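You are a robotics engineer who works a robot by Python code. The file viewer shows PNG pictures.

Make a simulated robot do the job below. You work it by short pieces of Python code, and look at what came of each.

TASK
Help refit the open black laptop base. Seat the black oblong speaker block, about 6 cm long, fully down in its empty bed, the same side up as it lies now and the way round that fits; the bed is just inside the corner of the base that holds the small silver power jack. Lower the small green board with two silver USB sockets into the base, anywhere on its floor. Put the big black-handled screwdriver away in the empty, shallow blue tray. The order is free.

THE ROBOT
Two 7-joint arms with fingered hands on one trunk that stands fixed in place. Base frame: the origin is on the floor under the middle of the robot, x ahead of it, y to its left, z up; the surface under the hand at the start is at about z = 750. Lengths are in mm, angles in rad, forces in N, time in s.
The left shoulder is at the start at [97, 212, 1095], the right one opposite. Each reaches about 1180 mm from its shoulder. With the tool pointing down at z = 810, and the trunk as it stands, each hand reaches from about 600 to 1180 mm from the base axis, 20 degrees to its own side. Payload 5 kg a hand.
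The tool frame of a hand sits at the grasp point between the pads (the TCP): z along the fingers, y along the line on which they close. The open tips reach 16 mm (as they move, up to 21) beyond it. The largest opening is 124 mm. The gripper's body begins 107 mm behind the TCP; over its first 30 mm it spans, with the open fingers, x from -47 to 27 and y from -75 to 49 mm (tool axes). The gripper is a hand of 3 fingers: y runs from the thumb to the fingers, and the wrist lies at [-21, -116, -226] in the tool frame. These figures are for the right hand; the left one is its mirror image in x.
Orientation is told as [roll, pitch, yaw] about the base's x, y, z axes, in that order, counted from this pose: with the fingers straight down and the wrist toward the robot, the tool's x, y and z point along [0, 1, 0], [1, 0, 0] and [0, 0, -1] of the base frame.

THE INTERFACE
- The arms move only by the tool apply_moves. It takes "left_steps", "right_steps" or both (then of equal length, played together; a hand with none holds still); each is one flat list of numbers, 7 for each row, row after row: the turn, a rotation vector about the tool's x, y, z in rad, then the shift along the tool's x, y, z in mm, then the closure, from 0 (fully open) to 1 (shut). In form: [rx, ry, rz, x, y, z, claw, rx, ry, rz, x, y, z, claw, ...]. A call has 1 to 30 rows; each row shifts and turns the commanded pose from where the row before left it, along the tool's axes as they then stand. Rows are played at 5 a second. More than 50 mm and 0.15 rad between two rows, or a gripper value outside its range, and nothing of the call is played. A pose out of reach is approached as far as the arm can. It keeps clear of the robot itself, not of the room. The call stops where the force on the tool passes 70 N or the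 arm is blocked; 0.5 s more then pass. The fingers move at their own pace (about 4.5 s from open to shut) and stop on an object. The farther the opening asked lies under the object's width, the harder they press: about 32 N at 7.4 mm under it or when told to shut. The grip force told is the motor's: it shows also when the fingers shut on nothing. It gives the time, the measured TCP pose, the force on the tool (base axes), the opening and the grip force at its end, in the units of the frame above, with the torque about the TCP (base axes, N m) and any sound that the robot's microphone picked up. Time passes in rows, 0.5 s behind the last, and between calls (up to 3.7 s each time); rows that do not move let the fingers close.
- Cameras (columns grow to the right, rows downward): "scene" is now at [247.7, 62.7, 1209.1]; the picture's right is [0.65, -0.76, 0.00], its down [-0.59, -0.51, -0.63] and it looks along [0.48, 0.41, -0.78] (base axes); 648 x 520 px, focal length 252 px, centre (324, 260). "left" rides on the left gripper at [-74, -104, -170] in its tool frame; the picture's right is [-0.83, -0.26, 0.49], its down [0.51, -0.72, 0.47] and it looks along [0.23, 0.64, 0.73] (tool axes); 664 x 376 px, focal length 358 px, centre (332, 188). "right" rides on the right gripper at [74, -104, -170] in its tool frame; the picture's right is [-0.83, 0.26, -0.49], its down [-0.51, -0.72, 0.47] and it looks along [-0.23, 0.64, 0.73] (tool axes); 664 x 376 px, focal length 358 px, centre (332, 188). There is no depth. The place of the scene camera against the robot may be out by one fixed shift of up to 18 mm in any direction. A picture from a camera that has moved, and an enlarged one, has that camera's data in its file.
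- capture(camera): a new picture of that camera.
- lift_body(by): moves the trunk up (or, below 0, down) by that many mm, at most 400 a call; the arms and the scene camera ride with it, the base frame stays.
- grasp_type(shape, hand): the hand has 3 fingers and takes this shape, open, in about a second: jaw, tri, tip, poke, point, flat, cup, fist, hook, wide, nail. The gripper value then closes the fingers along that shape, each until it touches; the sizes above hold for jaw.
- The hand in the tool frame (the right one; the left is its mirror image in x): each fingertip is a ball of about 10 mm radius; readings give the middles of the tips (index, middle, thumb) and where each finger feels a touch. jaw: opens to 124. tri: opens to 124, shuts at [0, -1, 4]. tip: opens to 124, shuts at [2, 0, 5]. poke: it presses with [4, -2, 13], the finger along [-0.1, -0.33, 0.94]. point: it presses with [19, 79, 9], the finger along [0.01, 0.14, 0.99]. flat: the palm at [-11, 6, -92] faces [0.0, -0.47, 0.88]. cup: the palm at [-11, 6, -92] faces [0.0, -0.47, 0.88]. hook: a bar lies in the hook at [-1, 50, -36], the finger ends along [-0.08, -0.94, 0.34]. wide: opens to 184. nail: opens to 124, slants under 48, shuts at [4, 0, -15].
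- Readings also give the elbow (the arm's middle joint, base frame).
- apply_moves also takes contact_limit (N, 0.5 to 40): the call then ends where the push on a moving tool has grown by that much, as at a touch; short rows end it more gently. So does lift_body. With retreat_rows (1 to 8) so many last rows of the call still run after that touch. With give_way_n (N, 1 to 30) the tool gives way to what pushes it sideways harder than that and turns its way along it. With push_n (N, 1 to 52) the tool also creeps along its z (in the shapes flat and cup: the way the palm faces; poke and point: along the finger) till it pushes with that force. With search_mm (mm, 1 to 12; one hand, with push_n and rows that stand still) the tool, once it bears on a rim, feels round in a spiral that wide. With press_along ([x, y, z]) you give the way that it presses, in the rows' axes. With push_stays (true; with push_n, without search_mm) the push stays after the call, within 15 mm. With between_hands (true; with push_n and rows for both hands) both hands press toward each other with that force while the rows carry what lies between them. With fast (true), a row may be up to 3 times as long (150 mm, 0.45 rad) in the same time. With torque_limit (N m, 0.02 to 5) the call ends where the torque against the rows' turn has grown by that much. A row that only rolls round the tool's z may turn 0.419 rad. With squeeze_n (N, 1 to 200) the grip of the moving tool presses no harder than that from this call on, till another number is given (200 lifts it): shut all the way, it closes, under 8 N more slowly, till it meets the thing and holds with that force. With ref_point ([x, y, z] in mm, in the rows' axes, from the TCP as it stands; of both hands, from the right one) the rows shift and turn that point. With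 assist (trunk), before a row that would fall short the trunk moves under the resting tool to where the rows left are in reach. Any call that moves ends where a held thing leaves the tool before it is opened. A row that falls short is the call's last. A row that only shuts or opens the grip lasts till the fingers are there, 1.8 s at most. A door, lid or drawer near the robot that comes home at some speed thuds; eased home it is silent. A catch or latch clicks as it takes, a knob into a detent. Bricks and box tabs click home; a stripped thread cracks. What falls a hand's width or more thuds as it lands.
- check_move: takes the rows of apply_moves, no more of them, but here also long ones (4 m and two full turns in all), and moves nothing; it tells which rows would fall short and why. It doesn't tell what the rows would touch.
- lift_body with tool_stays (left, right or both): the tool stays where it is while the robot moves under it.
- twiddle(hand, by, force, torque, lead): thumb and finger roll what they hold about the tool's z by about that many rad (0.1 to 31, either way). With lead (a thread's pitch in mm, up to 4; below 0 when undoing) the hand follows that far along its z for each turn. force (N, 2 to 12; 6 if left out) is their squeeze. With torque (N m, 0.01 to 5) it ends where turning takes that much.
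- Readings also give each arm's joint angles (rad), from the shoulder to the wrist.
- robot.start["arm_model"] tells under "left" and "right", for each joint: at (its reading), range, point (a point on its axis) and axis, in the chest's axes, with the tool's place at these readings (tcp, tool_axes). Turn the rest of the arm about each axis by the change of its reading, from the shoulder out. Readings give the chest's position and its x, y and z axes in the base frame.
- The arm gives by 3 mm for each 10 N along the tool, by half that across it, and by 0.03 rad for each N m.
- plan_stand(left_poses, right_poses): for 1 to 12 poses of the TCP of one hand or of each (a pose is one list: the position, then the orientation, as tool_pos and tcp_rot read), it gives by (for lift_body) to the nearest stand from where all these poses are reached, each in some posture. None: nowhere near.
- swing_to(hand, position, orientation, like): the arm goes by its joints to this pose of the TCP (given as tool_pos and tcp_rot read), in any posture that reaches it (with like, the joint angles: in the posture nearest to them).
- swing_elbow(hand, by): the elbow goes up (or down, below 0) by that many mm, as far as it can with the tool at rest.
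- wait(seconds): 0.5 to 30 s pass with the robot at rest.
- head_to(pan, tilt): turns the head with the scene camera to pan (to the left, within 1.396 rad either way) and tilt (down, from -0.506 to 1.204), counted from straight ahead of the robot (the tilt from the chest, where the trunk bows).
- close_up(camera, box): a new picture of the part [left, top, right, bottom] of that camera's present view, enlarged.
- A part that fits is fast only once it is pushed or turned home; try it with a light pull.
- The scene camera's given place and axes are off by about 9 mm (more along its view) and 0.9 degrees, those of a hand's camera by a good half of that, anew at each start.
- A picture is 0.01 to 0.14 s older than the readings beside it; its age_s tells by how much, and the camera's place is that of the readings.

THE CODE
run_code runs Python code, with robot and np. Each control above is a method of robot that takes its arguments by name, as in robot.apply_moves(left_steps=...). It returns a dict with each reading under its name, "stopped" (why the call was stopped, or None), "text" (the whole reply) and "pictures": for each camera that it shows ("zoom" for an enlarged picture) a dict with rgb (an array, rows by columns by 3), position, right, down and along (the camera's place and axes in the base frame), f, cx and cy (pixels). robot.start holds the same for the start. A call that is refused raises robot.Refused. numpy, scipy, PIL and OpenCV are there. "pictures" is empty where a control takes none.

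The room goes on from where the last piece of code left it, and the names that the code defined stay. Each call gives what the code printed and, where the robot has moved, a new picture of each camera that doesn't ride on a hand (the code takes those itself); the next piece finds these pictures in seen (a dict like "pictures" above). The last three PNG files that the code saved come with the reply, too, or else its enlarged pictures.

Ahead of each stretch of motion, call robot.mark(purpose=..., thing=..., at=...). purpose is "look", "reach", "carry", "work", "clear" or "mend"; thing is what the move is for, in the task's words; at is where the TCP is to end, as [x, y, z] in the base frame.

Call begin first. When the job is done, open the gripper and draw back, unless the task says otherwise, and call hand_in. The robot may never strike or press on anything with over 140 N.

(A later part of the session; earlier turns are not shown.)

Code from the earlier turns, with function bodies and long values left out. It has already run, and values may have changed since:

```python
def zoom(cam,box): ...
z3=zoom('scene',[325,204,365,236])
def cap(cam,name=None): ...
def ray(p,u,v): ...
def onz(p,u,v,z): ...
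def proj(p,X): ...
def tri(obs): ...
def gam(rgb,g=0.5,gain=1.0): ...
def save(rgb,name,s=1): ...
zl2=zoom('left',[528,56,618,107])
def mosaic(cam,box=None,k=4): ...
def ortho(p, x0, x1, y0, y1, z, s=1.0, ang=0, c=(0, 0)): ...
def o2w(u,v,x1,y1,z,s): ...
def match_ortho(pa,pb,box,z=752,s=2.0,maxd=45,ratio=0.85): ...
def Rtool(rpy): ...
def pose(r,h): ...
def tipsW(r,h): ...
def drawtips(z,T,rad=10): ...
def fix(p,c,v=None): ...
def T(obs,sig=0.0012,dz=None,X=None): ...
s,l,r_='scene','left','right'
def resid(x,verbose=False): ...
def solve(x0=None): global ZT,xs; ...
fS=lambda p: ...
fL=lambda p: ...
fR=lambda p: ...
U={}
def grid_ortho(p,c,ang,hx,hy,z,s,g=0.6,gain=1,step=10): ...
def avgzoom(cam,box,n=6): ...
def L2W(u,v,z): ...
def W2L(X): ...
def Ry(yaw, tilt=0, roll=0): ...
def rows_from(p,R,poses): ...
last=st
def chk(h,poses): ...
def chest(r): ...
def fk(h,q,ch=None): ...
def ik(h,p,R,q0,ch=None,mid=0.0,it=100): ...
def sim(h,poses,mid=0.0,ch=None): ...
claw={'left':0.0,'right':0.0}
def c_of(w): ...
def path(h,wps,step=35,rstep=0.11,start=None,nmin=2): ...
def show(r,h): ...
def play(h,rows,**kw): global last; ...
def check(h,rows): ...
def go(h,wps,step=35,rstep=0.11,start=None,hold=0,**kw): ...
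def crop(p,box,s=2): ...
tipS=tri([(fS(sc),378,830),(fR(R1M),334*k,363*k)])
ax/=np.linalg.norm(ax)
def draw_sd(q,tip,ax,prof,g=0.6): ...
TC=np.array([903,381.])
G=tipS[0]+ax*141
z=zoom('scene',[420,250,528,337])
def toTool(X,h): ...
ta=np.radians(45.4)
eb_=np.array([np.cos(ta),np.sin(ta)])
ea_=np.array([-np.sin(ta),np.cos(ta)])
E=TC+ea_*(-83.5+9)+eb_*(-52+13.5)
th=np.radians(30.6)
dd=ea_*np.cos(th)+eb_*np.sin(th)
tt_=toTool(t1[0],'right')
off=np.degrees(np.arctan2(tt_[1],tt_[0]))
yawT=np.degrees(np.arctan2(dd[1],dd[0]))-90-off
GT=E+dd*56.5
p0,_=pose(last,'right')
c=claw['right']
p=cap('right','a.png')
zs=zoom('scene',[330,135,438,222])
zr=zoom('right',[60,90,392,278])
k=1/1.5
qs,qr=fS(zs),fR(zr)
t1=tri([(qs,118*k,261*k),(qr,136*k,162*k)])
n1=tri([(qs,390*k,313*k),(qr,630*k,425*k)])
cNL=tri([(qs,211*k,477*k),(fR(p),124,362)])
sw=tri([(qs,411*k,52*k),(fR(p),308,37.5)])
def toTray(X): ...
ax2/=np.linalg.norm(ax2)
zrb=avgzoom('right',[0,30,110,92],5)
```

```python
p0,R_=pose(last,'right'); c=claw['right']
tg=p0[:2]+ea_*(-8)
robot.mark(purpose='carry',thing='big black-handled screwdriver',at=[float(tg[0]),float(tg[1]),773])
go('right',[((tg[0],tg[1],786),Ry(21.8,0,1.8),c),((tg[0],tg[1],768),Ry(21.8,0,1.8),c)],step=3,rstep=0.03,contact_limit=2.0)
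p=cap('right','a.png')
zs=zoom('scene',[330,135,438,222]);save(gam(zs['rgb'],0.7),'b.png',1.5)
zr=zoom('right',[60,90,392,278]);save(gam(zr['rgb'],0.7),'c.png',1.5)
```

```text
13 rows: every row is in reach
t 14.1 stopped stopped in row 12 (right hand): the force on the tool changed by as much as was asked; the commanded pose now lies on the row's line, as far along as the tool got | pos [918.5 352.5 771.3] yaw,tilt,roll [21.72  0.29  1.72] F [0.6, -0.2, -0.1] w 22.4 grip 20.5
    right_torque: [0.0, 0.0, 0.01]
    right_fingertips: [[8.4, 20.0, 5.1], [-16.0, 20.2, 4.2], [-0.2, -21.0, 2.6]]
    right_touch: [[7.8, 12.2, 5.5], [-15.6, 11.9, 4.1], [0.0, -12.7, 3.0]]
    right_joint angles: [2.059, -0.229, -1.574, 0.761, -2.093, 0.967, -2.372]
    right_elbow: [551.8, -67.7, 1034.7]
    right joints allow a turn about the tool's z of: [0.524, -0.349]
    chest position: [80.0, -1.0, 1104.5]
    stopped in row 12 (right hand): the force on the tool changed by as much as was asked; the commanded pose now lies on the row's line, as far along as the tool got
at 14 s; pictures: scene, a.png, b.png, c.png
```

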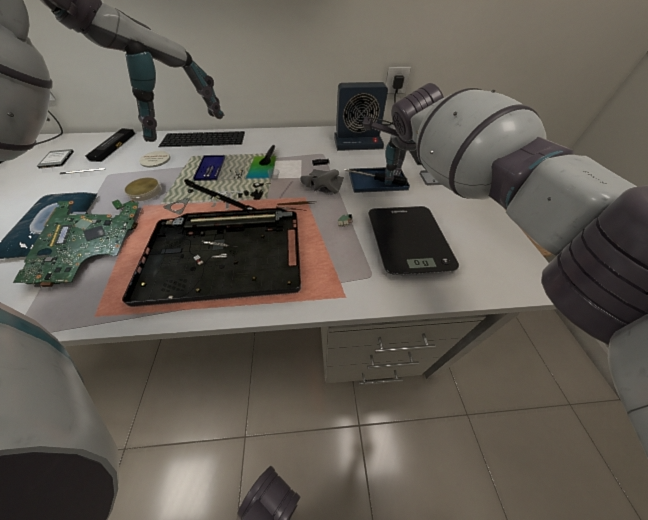

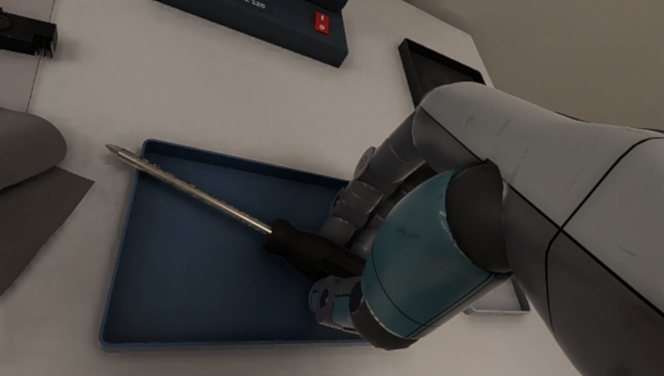

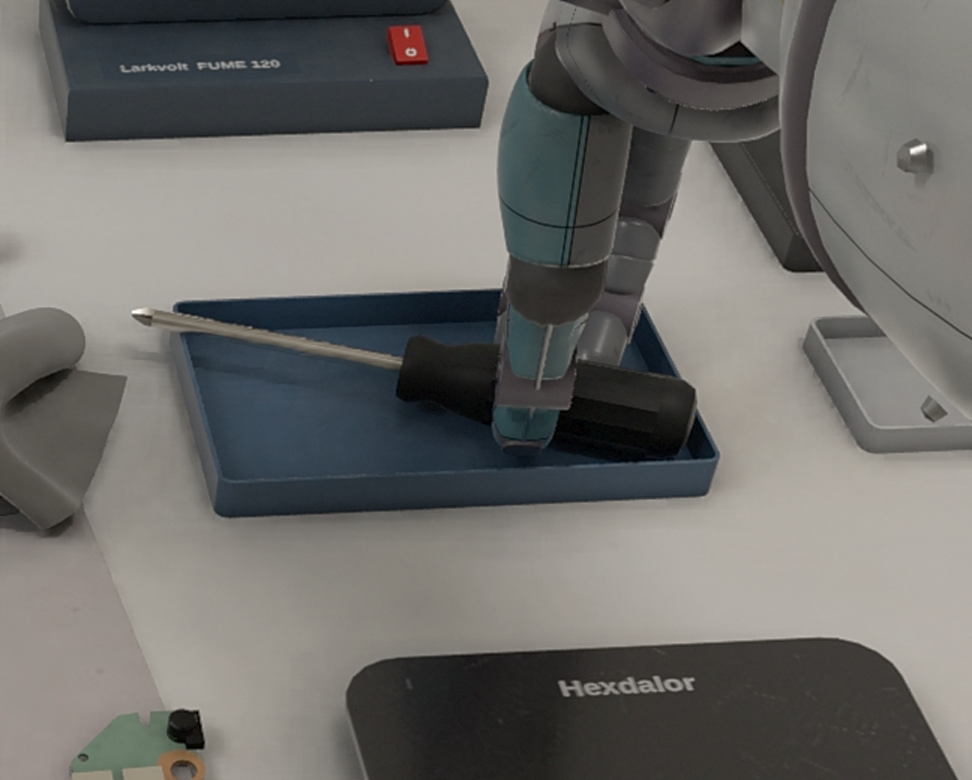

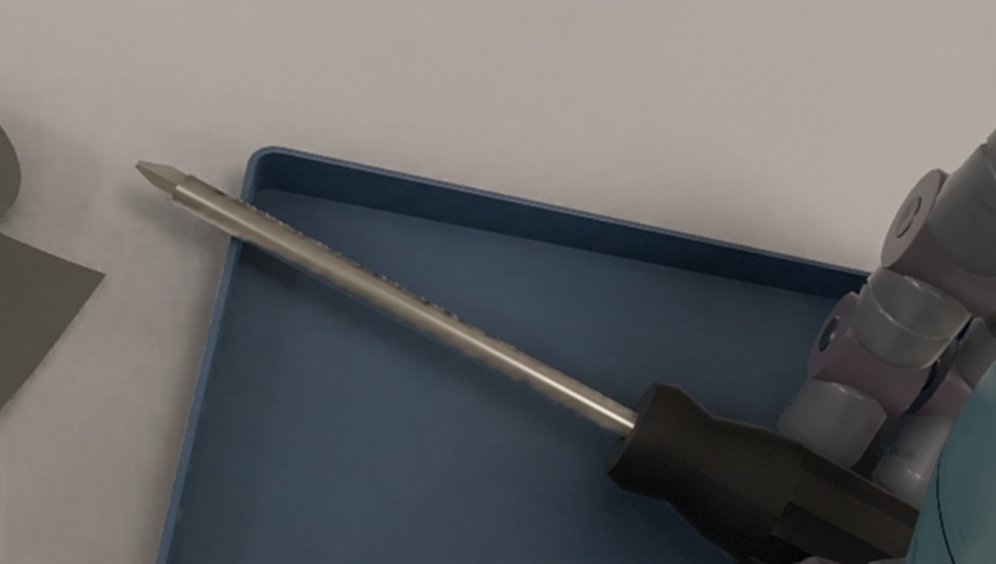

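```python
qs,qr=fS(zs),fR(zr)
t1=tri([(qs,131*k,315*k),(qr,137*k,164*k)]);n1=tri([(qs,404*k,364*k),(qr,630*k,425*k)])
cFL=tri([(qs,174*k,303*k),(qr,256*k,151*k)])
print(toTray(t1[0]),t1[1],toTray(n1[0]),n1[1],toTray(cFL[0]),cFL[1])
ax2=n1[0]-t1[0];print(np.linalg.norm(ax2));ax2/=np.linalg.norm(ax2)
print('end',toTray(t1[0]+ax2*194.5), toTool(t1[0]+ax2*194.5,'right'))
for u,v in [(174,303),(213,478),(719,459)]: print(toTray(onz(qs,u*k,v*k,765.5)))
save(grid_ortho(qs,TC,ta,70,115,765.5,5),'a.png')
save(grid_ortho(fR(p),TC,ta,70,115,765.5,5),'b.png')
```

```text
[100.06  42.86 768.42] [0.1 0.1] [ 11.17   5.13 768.5 ] [1.05 1.05] [ 83.12  51.78 766.99] [0.17 0.17]
96.57254855229314
end [-78.97 -33.14 768.58] [-53.48  -2.49   1.1 ]
[ 82.74  54.38 765.5 ]
[ 85.87 -51.05 765.5 ]
[-84.57 -53.05 765.5 ]
at 14 s; pictures: a.png, b.png
```

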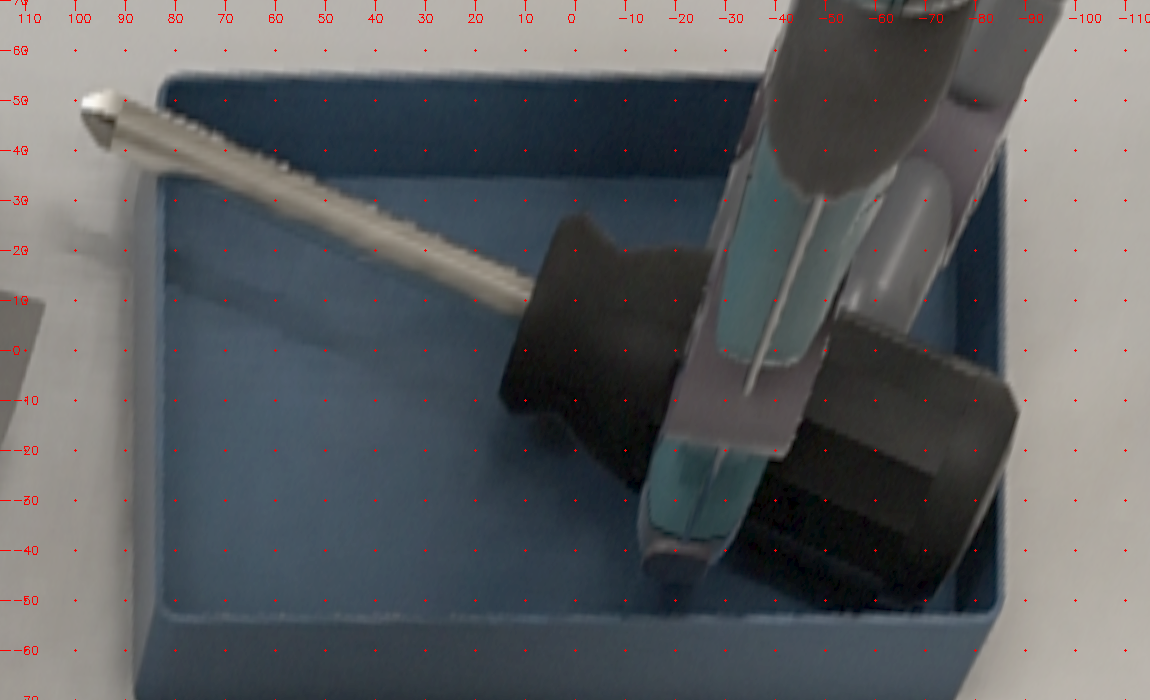

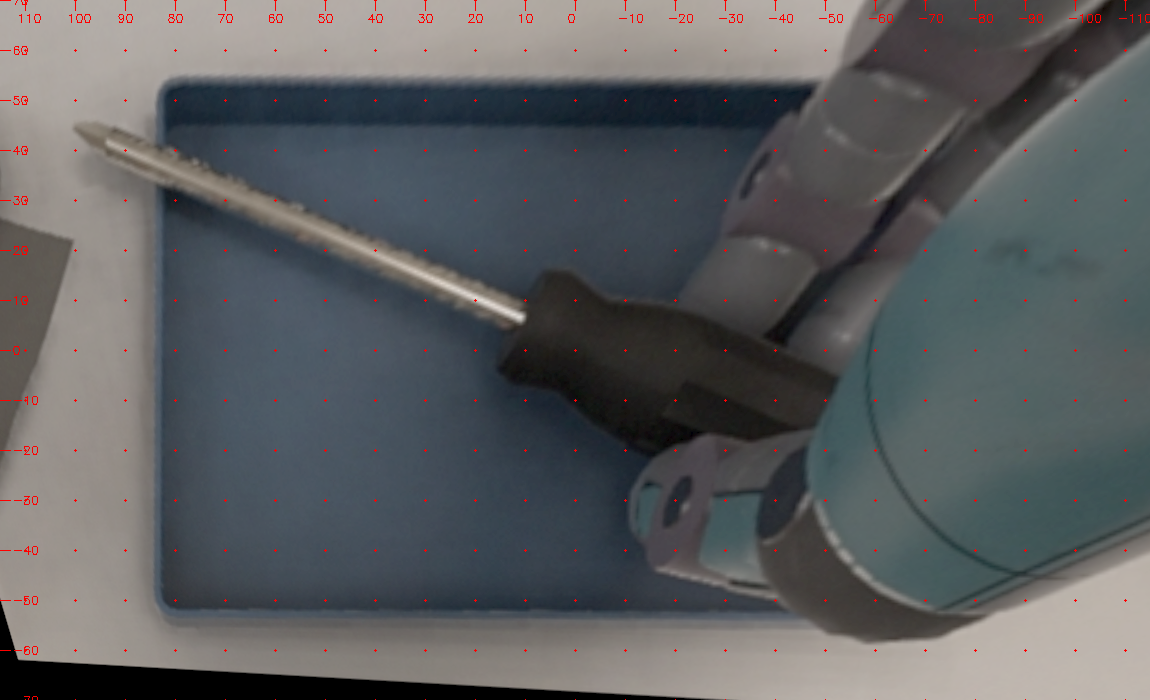

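```python
p0,R_=pose(last,'right'); c=claw['right']
tg=p0[:2]+ea_*(-1.3)+eb_*(-2.2)
robot.mark(purpose='carry',thing='big black-handled screwdriver',at=[float(tg[0]),float(tg[1]),771])
go('right',[((p0[0]-0.3,p0[1],p0[2]+2),Ry(19.5,0,1.8),c),((tg[0],tg[1],p0[2]+1.5),Ry(14.2,0,1.8),c),((tg[0],tg[1],p0[2]-3),Ry(14.2,0,1.8),c)],step=2,rstep=0.035,contact_limit=2.0)
p=cap('right')
zs=zoom('scene',[330,135,438,222]);save(gam(zs['rgb'],0.7),'a.png',1.5)
save(grid_ortho(fS(zs),TC,ta,70,115,765.5,5),'b.png')
save(grid_ortho(fR(p),TC,ta,70,115,765.5,5),'c.png')
```

```text
8 rows: every row is in reach
t 16.1 stopped stopped in row 8 (right hand): the force on the tool changed by as much as was asked; the commanded pose now lies on the row's line, as far along as the tool got | pos [918.3 348.3 773. ] yaw,tilt,roll [14.27 -0.23  2.06] F [0.3, 0.6, -0.1] w 21.3 grip 19.4
    right_torque: [-0.05, 0.0, 0.0]
    right_fingertips: [[8.0, 18.7, 5.4], [-16.3, 20.2, 5.3], [-0.2, -21.0, 2.6]]
    right_touch: [[6.3, 12.0, 6.0], [-15.8, 12.6, 3.5], [-0.1, -13.4, 2.9]]
    right_joint angles: [2.07, -0.243, -1.595, 0.761, -2.138, 1.025, -2.217]
    right_elbow: [547.4, -62.2, 1035.8]
    right joints allow a turn about the tool's z of: [0.349, -0.524]
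    chest position: [80.0, -1.0, 1104.5]
    stopped in row 8 (right hand): the force on the tool changed by as much as was asked; the commanded pose now lies on the row's line, as far along as the tool got
at 16 s; pictures: scene, a.png, b.png, c.png
```

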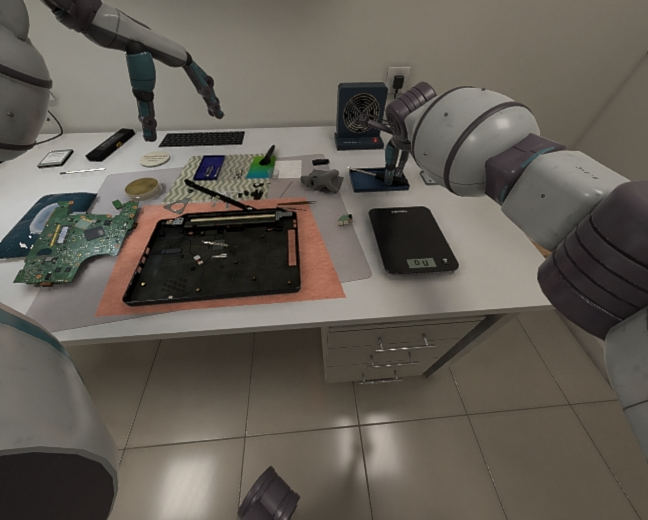

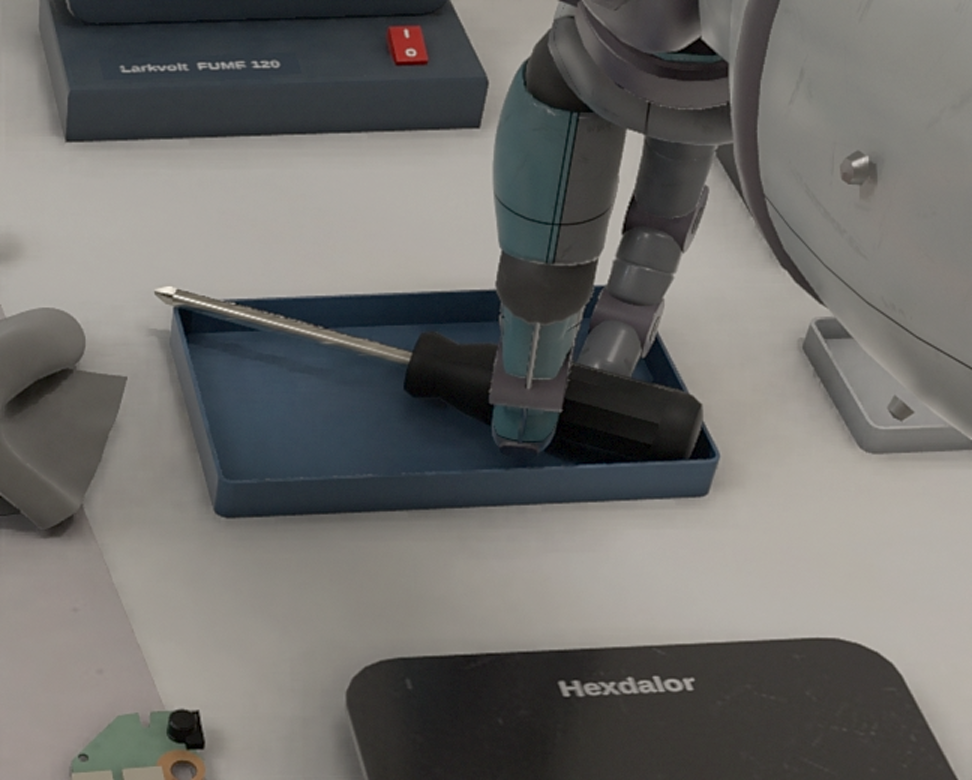

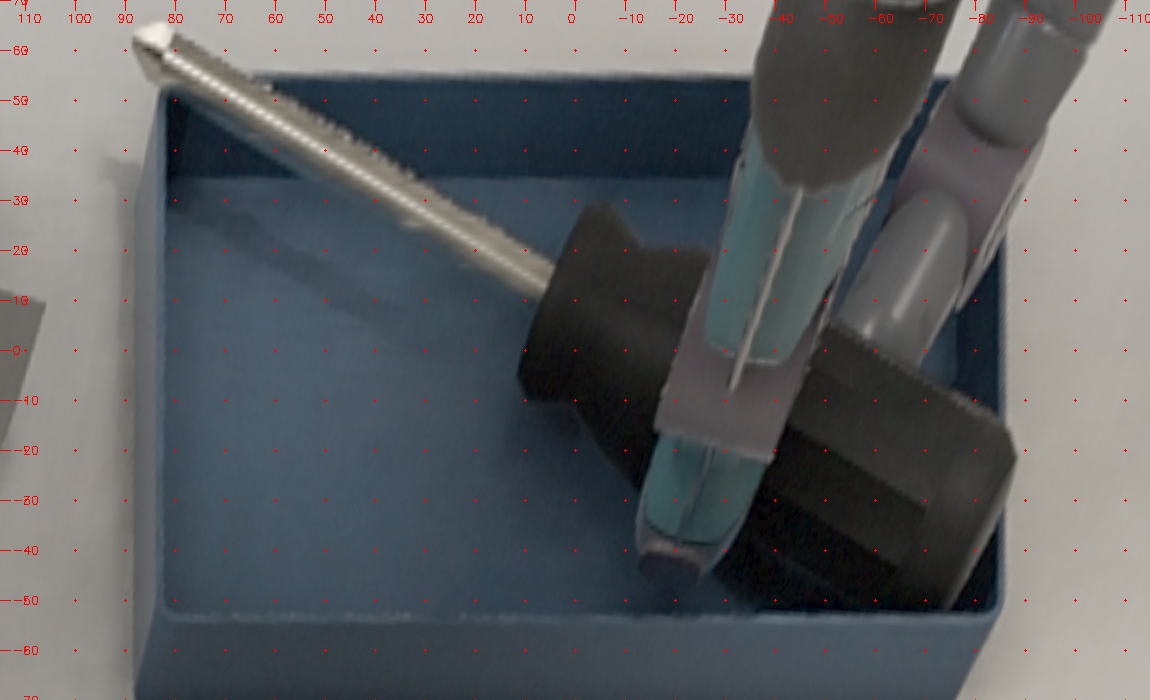

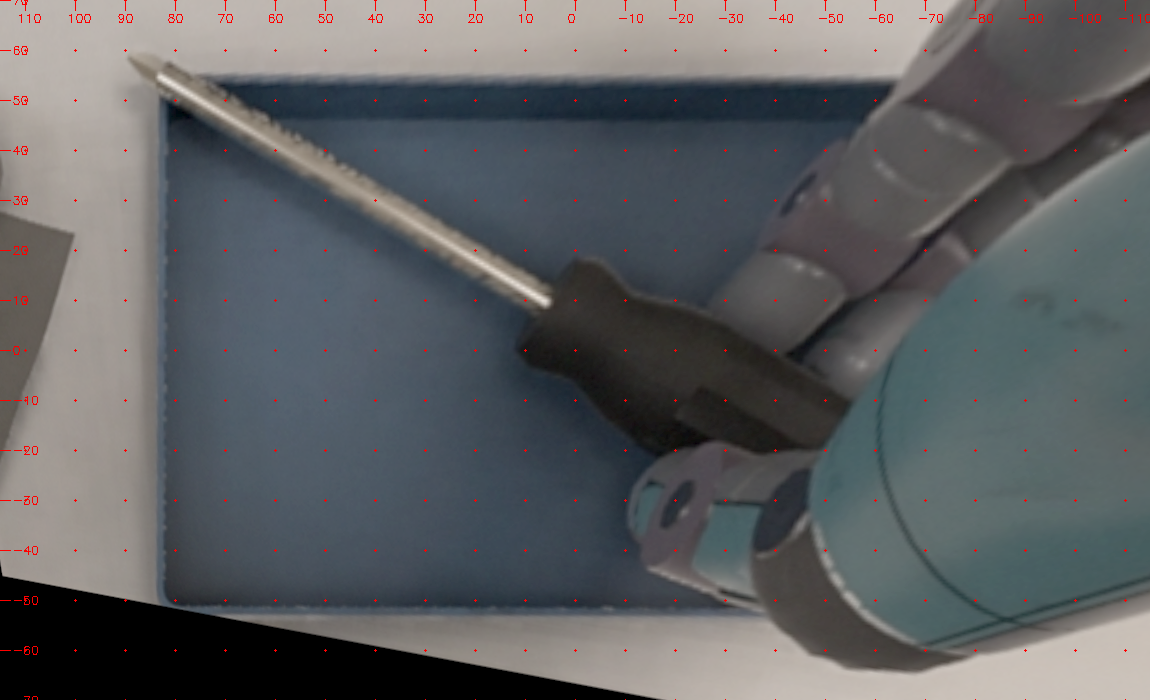

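```python
p0,R_=pose(last,'right')
robot.mark(purpose='clear',thing='big black-handled screwdriver',at=[float(p0[0]),float(p0[1]),815])
play('right',[[0,0,0,0,0,0,c_of(36)]])
go('right',[((p0[0],p0[1],790),R_,c_of(40)),((p0[0]-5,p0[1],815),R_,c_of(50))],step=15)
for n,(a,b) in dict(u1FL=((221,345),(688,414)),u1BL=((209,283),(541,408)),u2FR=((383,331),(726,213)),u2BR=((371,270),(582,211)),hole=((231,254),(418,402)),cor=((295,179),(276,304))).items():
    U[n]=tri([(fS(z3),*a),(fL(zl2),b[0]*k,b[1]*k)])[0];print(n,U[n])
robot.mark(purpose='reach',thing='small green board with two silver USB sockets',at=[687,344,765])
go('right',[((800,346,830),Ry(30),c_of(65)),((687,344,810),Ry(46.5),c_of(80))],step=32)
p=cap('right','a.png')
zs=zoom('scene',[330,135,438,222]);save(gam(zs['rgb'],0.7),'b.png',1.5)
uv=proj(fR(p),[687,344,756]);print(uv)
zr=zoom('right',[uv[0]-100,uv[1]-60,uv[0]+100,uv[1]+53]);save(gam(zr['rgb'],0.7),'c.png',1.5)
```

```text
t 17.5 stopped None | pos [918.4 348.3 772.7] yaw,tilt,roll [14.27 -0.23  2.06] F [-0.3, -0.1, 0.5] w 36.9 grip 0.1
    right_mean force: [0.04, -0.02, 0.43]
    right_torque: [0.0, -0.02, 0.01]
    right_fingertips: [[7.8, 28.0, 5.4], [-15.7, 27.3, 5.3], [-0.1, -29.2, 3.1]]
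    right_joint angles: [2.068, -0.243, -1.595, 0.761, -2.136, 1.025, -2.217]
    right_elbow: [547.4, -62.2, 1035.8]
    right joints allow a turn about the tool's z of: [0.349, -0.524]
    chest position: [80.1, -1.0, 1104.5]
4 rows: every row is in reach
t 18.8 stopped None | pos [914.3 348.1 815.3] yaw,tilt,roll [14.27 -0.23  2.06] F [0.7, 0.8, 1.4] w 49.2 grip 0.0
    right_torque: [-0.01, -0.04, -0.01]
    right_fingertips: [[9.6, 34.0, 5.4], [-15.5, 36.2, 5.0], [-0.4, -36.2, 3.0]]
    right_joint angles: [2.121, -0.222, -1.576, 0.819, -2.114, 1.077, -2.204]
    right_elbow: [553.0, -72.3, 1061.5]
    right joints allow a turn about the tool's z of: [0.524, -0.524]
    chest position: [80.2, -1.1, 1104.5]
u1FL [658.85 345.31 758.37]
u1BL [667.37 354.73 760.3 ]
u2FR [678.44 327.22 758.68]
u2BR [687.11 336.48 760.34]
hole [679.64 359.54 755.36]
cor [699.76 361.8  757.14]
10 rows: every row is in reach
t 21.2 stopped None | pos [682.6 345.9 809.7] yaw,tilt,roll [46.18 -0.34 -0.11] F [-0.3, -0.1, 1.2] w 78.1 grip 0.1
    right_torque: [0.04, -0.01, 0.0]
    right_fingertips: [[9.0, 50.0, 5.4], [-16.0, 49.8, 5.6], [-0.5, -50.5, 2.6]]
    right_joint angles: [2.121, 0.031, -1.613, 1.583, -2.128, 1.082, -2.262]
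    right_elbow: [576.0, -192.7, 1058.3]
    right joints allow a turn about the tool's z of: [1.92, -0.524]
    chest position: [80.2, -1.0, 1104.1]
[308.96 286.14]
at 21 s; pictures: scene, a.png, b.png, c.png
```

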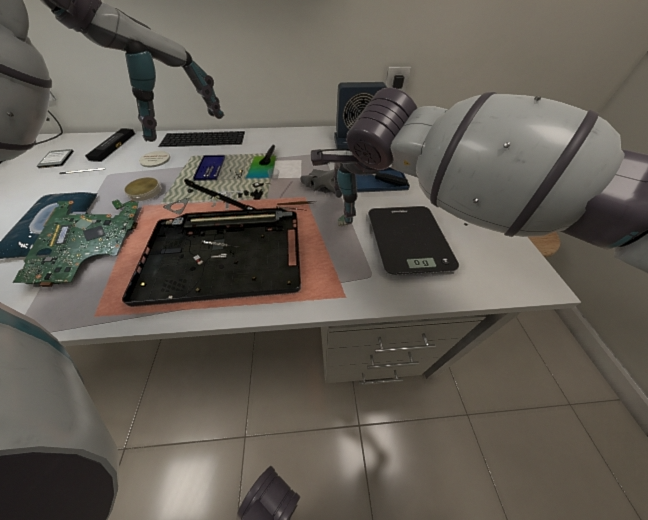

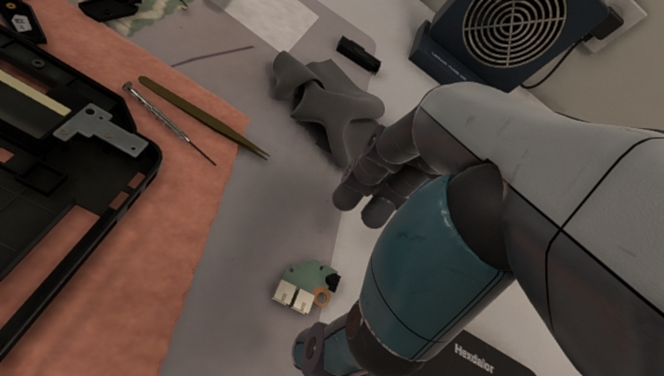

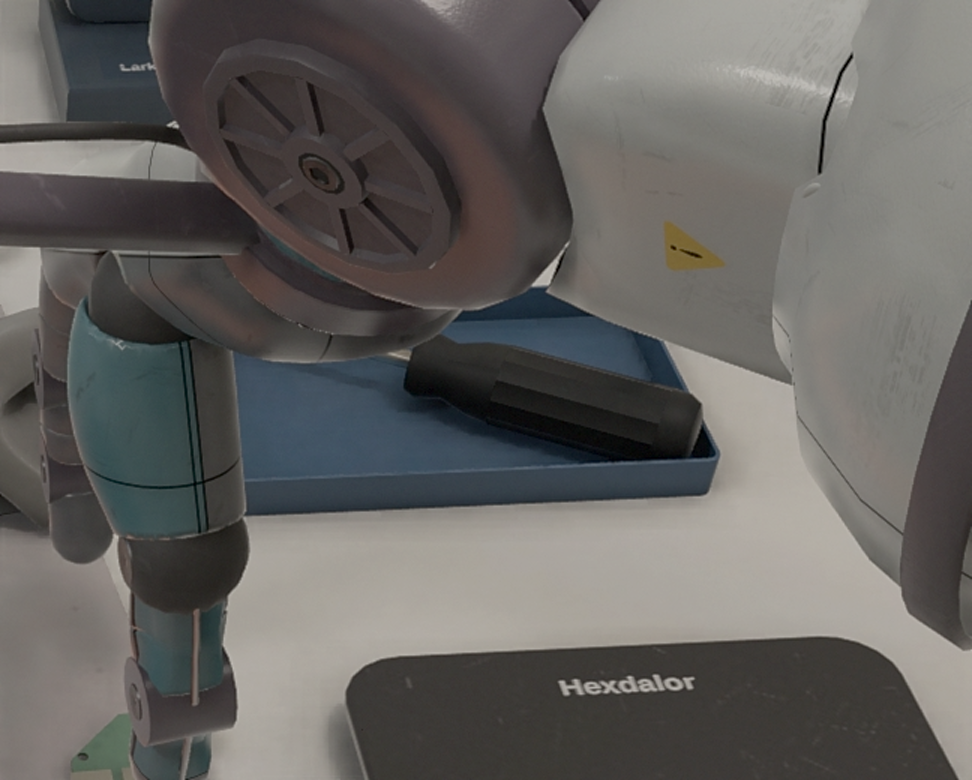

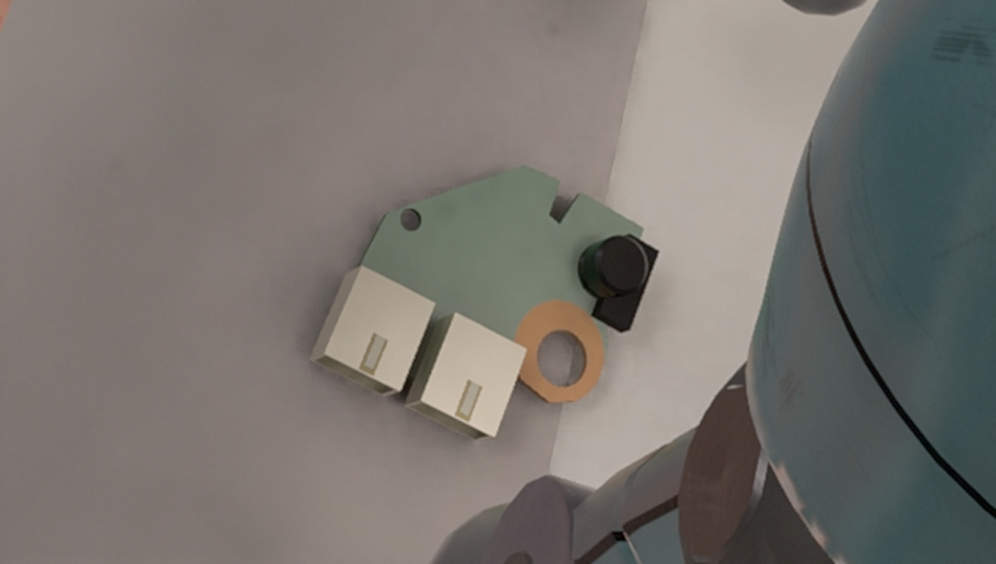

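```python
zrU=zr; R3=p
print(toTool(p['position'],'right'))
pts=dict(u1FL=((221,345),(688,414),(325,354)),u1BL=((209,283),(541,408),(363,265)),u2FR=((383,331),(726,213),(495,436)),u2BR=((371,270),(582,211),(527,349)),hole=((231,254),(418,402),(411,219)),cor=((295,179),(276,304),(524,165)))
for n,(a,b,c) in pts.items():
    X,res=tri([(fS(z3),*a),(fL(zl2),b[0]*k,b[1]*k),(fR(zrU),c[0]*k,c[1]*k)]);print(n,X,res,onz(fR(zrU),c[0]*k,c[1]*k,U[n][2]))
    if n in('u1FL','u2BR','cor'): T([(s,z3,*a),(l,zl2,b[0]*k,b[1]*k),(r_,zrU,c[0]*k,c[1]*k)],0.002)
R3M=mosaic('right',[0,0,498,188],4); save(gam(R3M['rgb'],0.6),'a.png',0.8)
robot.mark(purpose='reach',thing='small green board with two silver USB sockets',at=[687,344,765])
r=robot.grasp_type(shape='nail',hand='right'); last={**last,**r}; claw['right']=0; show(r,'right')
p=cap('right','b.png');print(toTool(p['position'],'right'))
```

```text
[  73.29 -104.4  -171.02]
u1FL [658.59 345.07 758.37] [0.23 0.36 0.56] [658.15 344.66 758.37]
u1BL [667.16 354.45 760.24] [0.32 0.33 0.59] [666.69 353.96 760.3 ]
u2FR [678.1  327.05 758.7 ] [0.27 0.35 0.57] [677.55 326.76 758.68]
u2BR [686.74 336.25 760.33] [0.49 0.35 0.7 ] [686.05 335.85 760.34]
hole [679.33 359.28 755.31] [0.48 0.33 0.68] [678.69 358.8  755.36]
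cor [699.42 361.58 757.05] [0.62 0.29 0.7 ] [698.64 361.17 757.14]
t 22.1 stopped None | pos [682.7 346.  809.8] yaw,tilt,roll [46.18 -0.34  0.  ] F [0.5, -1.0, -0.4] w 112.0 grip 0.0
    right_torque: [-0.01, 0.01, 0.0]
    right_fingertips: [[3.3, 71.2, 2.9], [-14.4, -3.5, -54.2], [0.1, -71.7, 1.8]]
    right_joint angles: [2.121, 0.031, -1.611, 1.581, -2.126, 1.082, -2.262]
    right_elbow: [576.0, -192.7, 1058.3]
    chest position: [80.2, -1.0, 1104.1]
[  73.49 -104.12 -170.98]
at 22 s; pictures: scene, a.png, b.png
```

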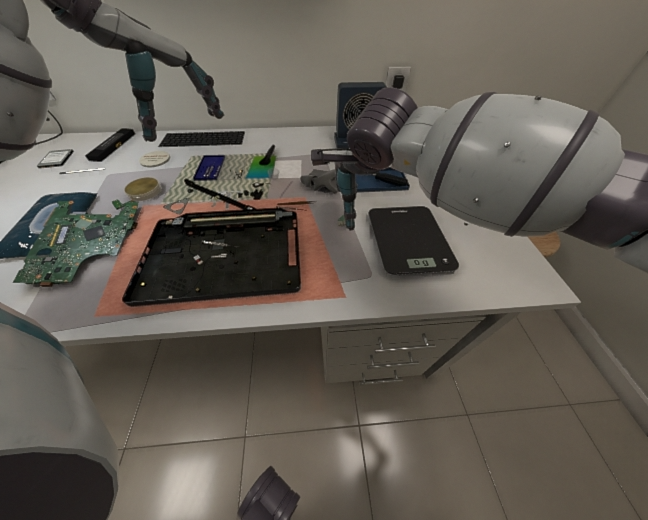

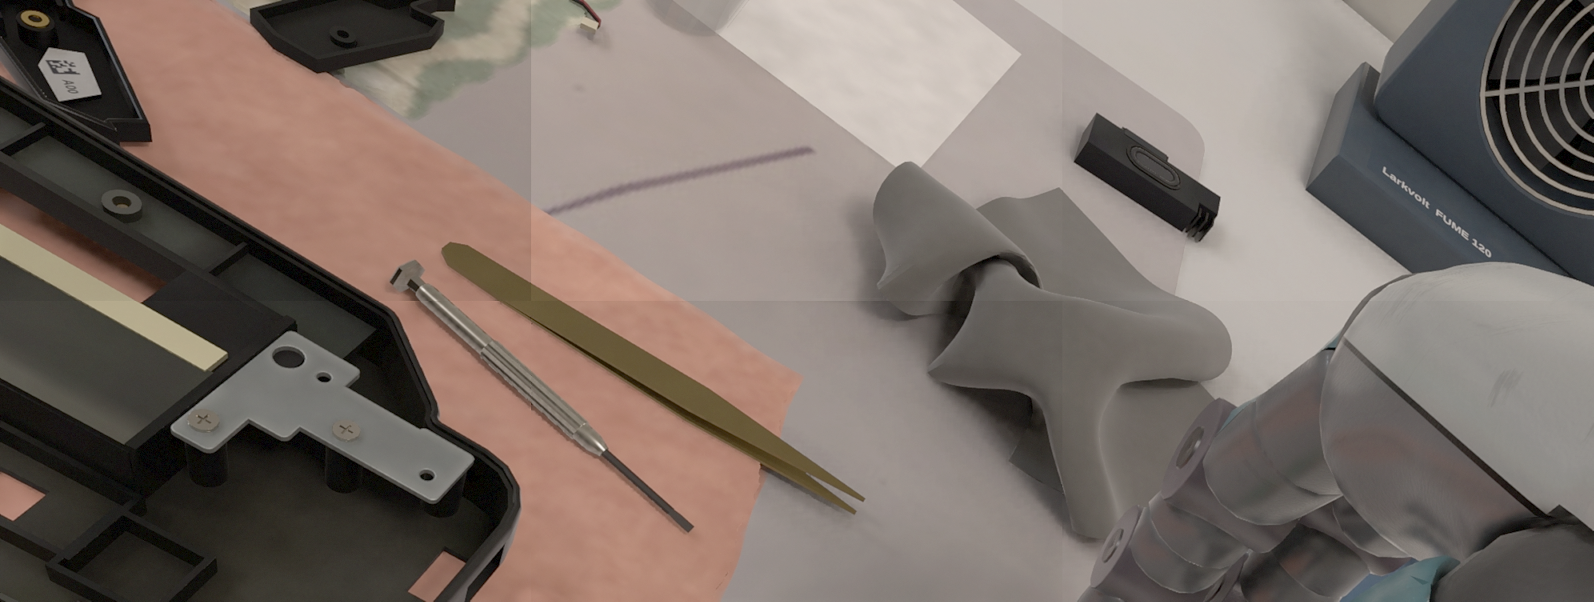

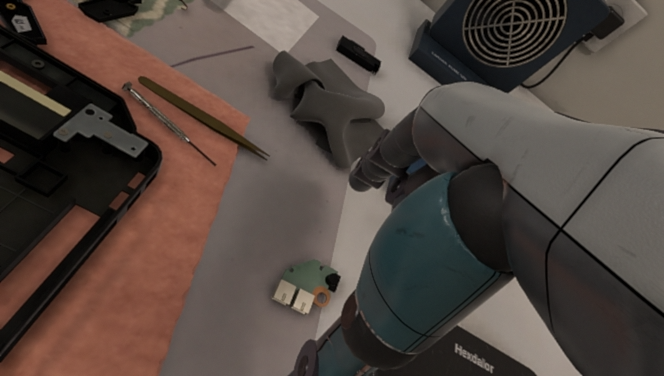

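```python
UC=np.array([687.6,344.9]); RU=Ry(47.3)
tg=np.r_[UC,0]-RU@[2.5,0,0]
go('right',[((tg[0],tg[1],780),RU,c_of(52))],step=10)
print(tipsW(last,'right'))
p=cap('right','a.png')
zr=zoom('right',[230,180,430,293+40]);save(gam(zr['rgb'],0.7),'b.png',1.5)
zs=zoom('scene',[315,185,375,233]);save(gam(zs['rgb'],0.7),'c.png',1.2)
```

```text
16 rows: every row is in reach
t 26.1 stopped None | pos [691.3 342.6 779.6] yaw,tilt,roll [47.15  0.11 -0.23] F [-0.8, -0.4, -0.1] w 52.8 grip 0.1
    right_torque: [0.0, 0.0, -0.01]
    right_fingertips: [[2.2, 33.8, -10.1], [-12.4, -3.6, -56.4], [1.6, -35.3, -12.4]]
    right_joint angles: [2.087, 0.042, -1.637, 1.566, -2.157, 1.033, -2.285]
    right_elbow: [572.6, -194.6, 1038.7]
    right joints allow a turn about the tool's z of: [1.92, -0.349]
    chest position: [80.2, -1.0, 1104.1]
[[712.63 368.89 789.76]
 [697.7  331.6  836.04]
 [666.07 317.82 791.92]]
at 26 s; pictures: scene, a.png, b.png, c.png
```

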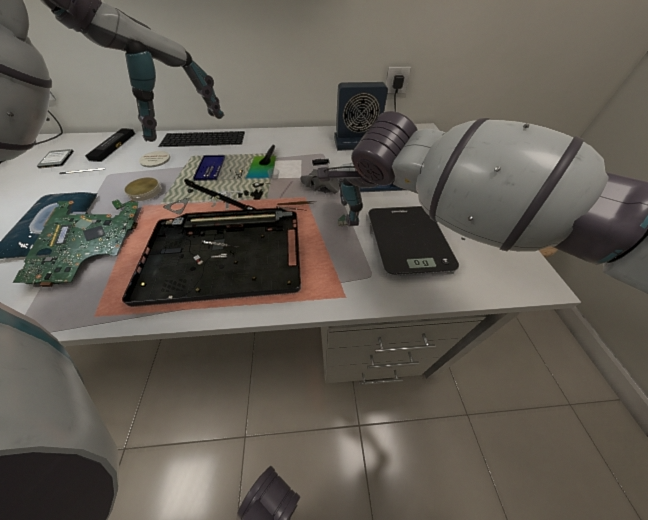

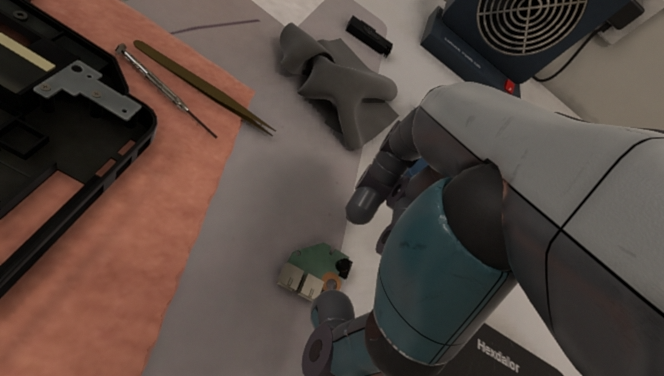

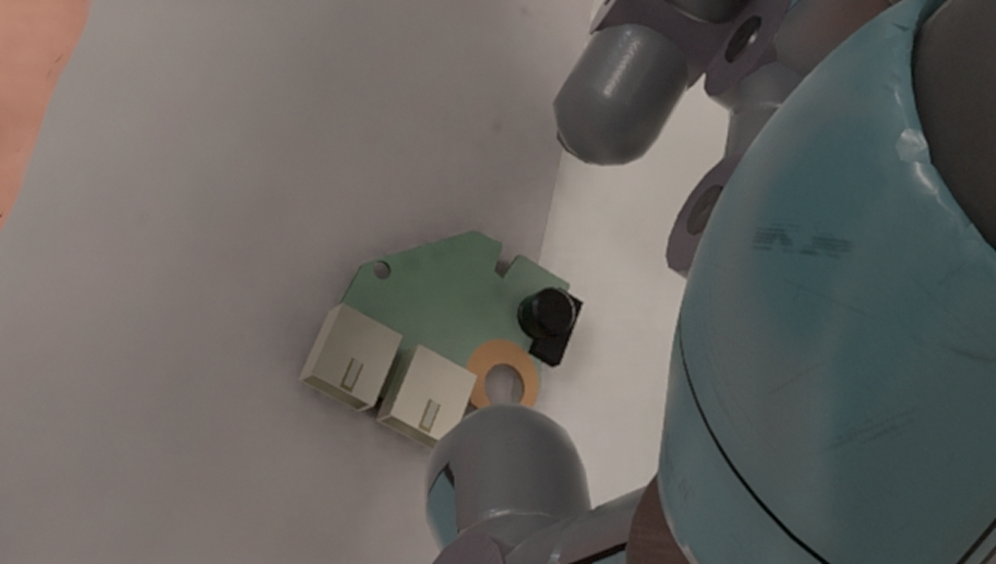

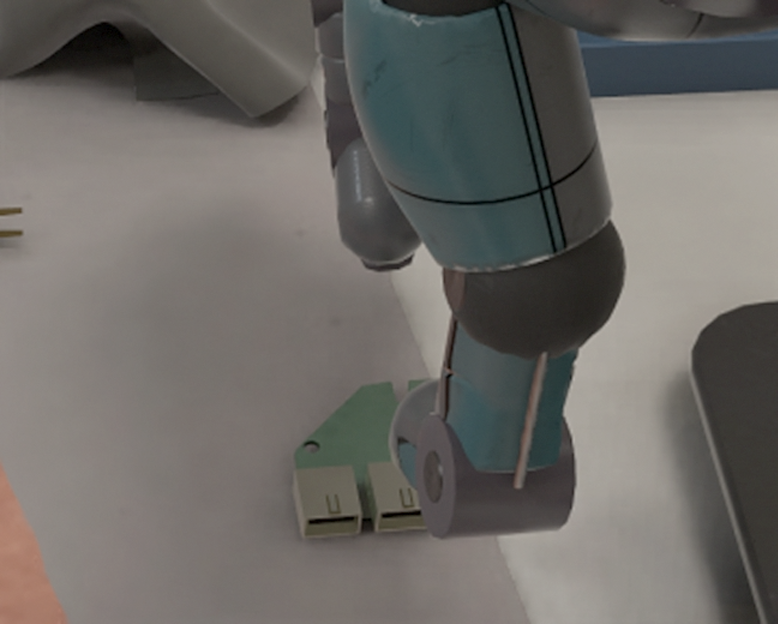

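```python
R4=p; R4M=mosaic('right',[0,0,498,94],4)
p0,R_=pose(last,'right');c=claw['right']
robot.mark(purpose='reach',thing='small green board with two silver USB sockets',at=[689.5,344,751])
go('right',[((p0[0]-1.7,p0[1]+1.6,765),RU,c),((p0[0]-1.7,p0[1]+1.6,746),RU,c)],step=3.5,contact_limit=2.5)
print(tipsW(last,'right'))
zr=zoom('right',[230,170,430,323]);save(gam(zr['rgb'],0.7),'b.png',1.5)
zs=zoom('scene',[315,195,375,243]);save(gam(zs['rgb'],0.7),'c.png',1.2)
```

```text
13 rows: every row is in reach
t 29.2 stopped stopped in row 13 (right hand): the force on the tool changed by as much as was asked; the commanded pose now lies on the row's line, as far along as the tool got | pos [689.7 344.2 750.8] yaw,tilt,roll [47.61  0.23  0.29] F [-0.2, 0.5, 0.6] w 51.7 grip 0.0
    right_torque: [0.02, 0.01, -0.03]
    right_fingertips: [[2.4, 35.8, -11.2], [-12.4, -3.6, -56.4], [4.1, -36.9, -12.5]]
    right_touch: [[7.2, 31.7, -0.3], -, -]
    right_joint angles: [2.051, 0.038, -1.658, 1.55, -2.187, 0.998, -2.285]
    right_elbow: [569.6, -193.6, 1018.9]
    right joints allow a turn about the tool's z of: [1.92, -0.349]
    chest position: [80.0, -1.1, 1104.1]
    stopped in row 13 (right hand): the force on the tool changed by as much as was asked; the commanded pose now lies on the row's line, as far along as the tool got
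[[712.07 372.19 762.15]
 [696.49 332.83 807.12]
 [661.81 319.63 763.17]]
at 29 s; pictures: scene, b.png, c.png
```

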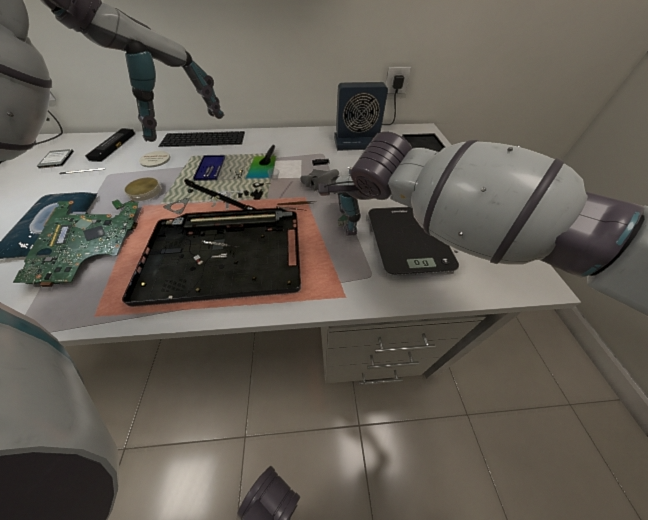

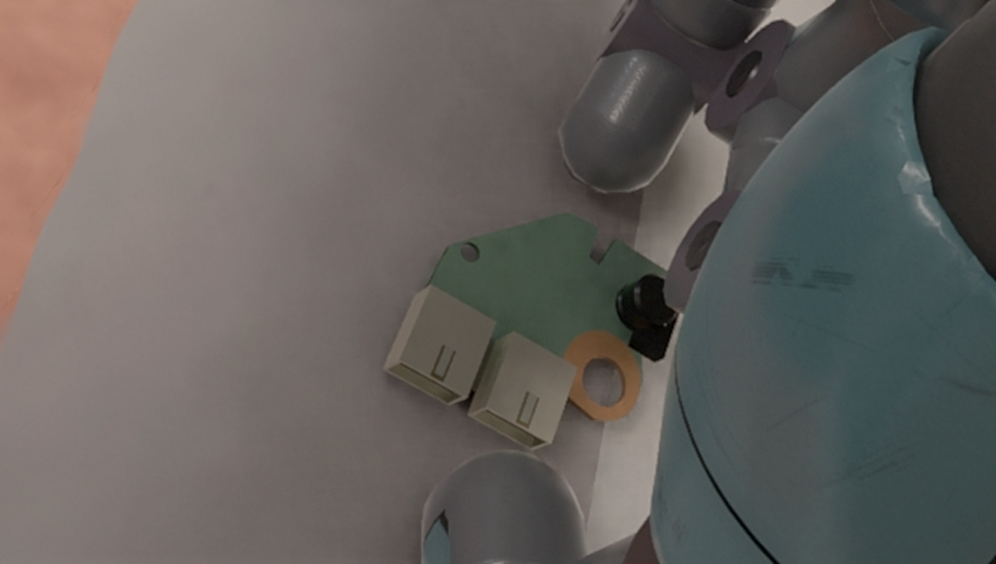

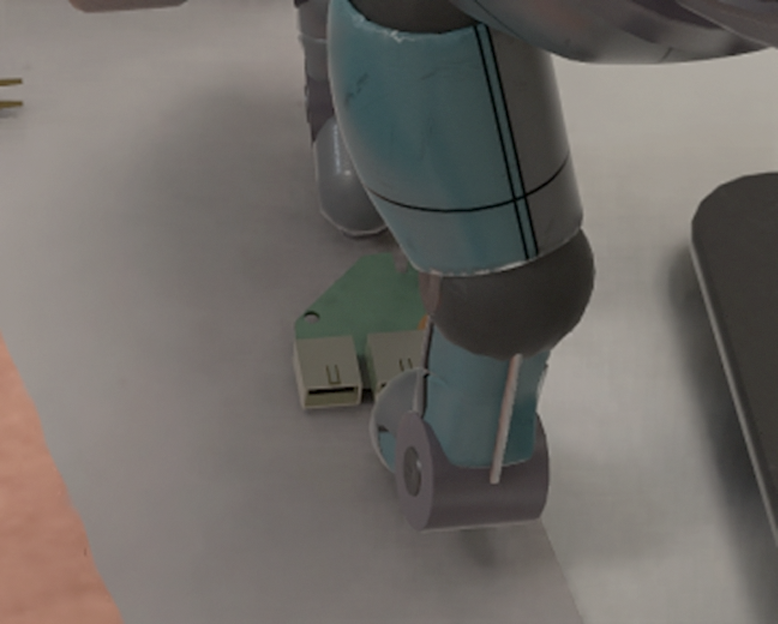

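```python
play('right',[[0,0,0,-2,0,0,c_of(50)],[0,0,0,0,0,0,1],[0,0,0,0,0,0,1]],squeeze_n=5,push_n=3)
print(tipsW(last,'right'))
zr=zoom('right',[230,170,430,323]);save(gam(zr['rgb'],0.7),'b.png',1.5)
zs=zoom('scene',[315,195,375,243]);save(gam(zs['rgb'],0.7),'c.png',1.2)
zl=zoom('left',[520,30,640,110]);save(gam(zl['rgb'],0.7),'a.png',1.5)
```

```text
t 31.4 stopped None | pos [690.4 341.9 751.4] yaw,tilt,roll [47.67  0.11  0.23] F [-2.6, -1.4, 3.4] w 30.1 grip 5.5
    right_mean force: [-1.66, -1.3, 4.04]
    right_torque: [0.06, 0.01, 0.0]
    right_fingertips: [[4.4, 24.2, -14.1], [-13.5, -4.1, -67.0], [3.3, -27.2, -16.8]]
    right_touch: [[2.6, 19.1, -6.1], -, [1.0, -19.9, -6.3]]
    right_joint angles: [2.051, 0.042, -1.658, 1.548, -2.183, 0.995, -2.29]
    right_elbow: [571.1, -196.4, 1023.1]
    right joints allow a turn about the tool's z of: [1.92, -0.349]
    chest position: [79.7, -1.3, 1104.2]
[[703.47 362.69 765.57]
 [697.73 329.5  818.34]
 [669.67 323.94 768.16]]
at 31 s; pictures: scene, b.png, c.png, a.png
```

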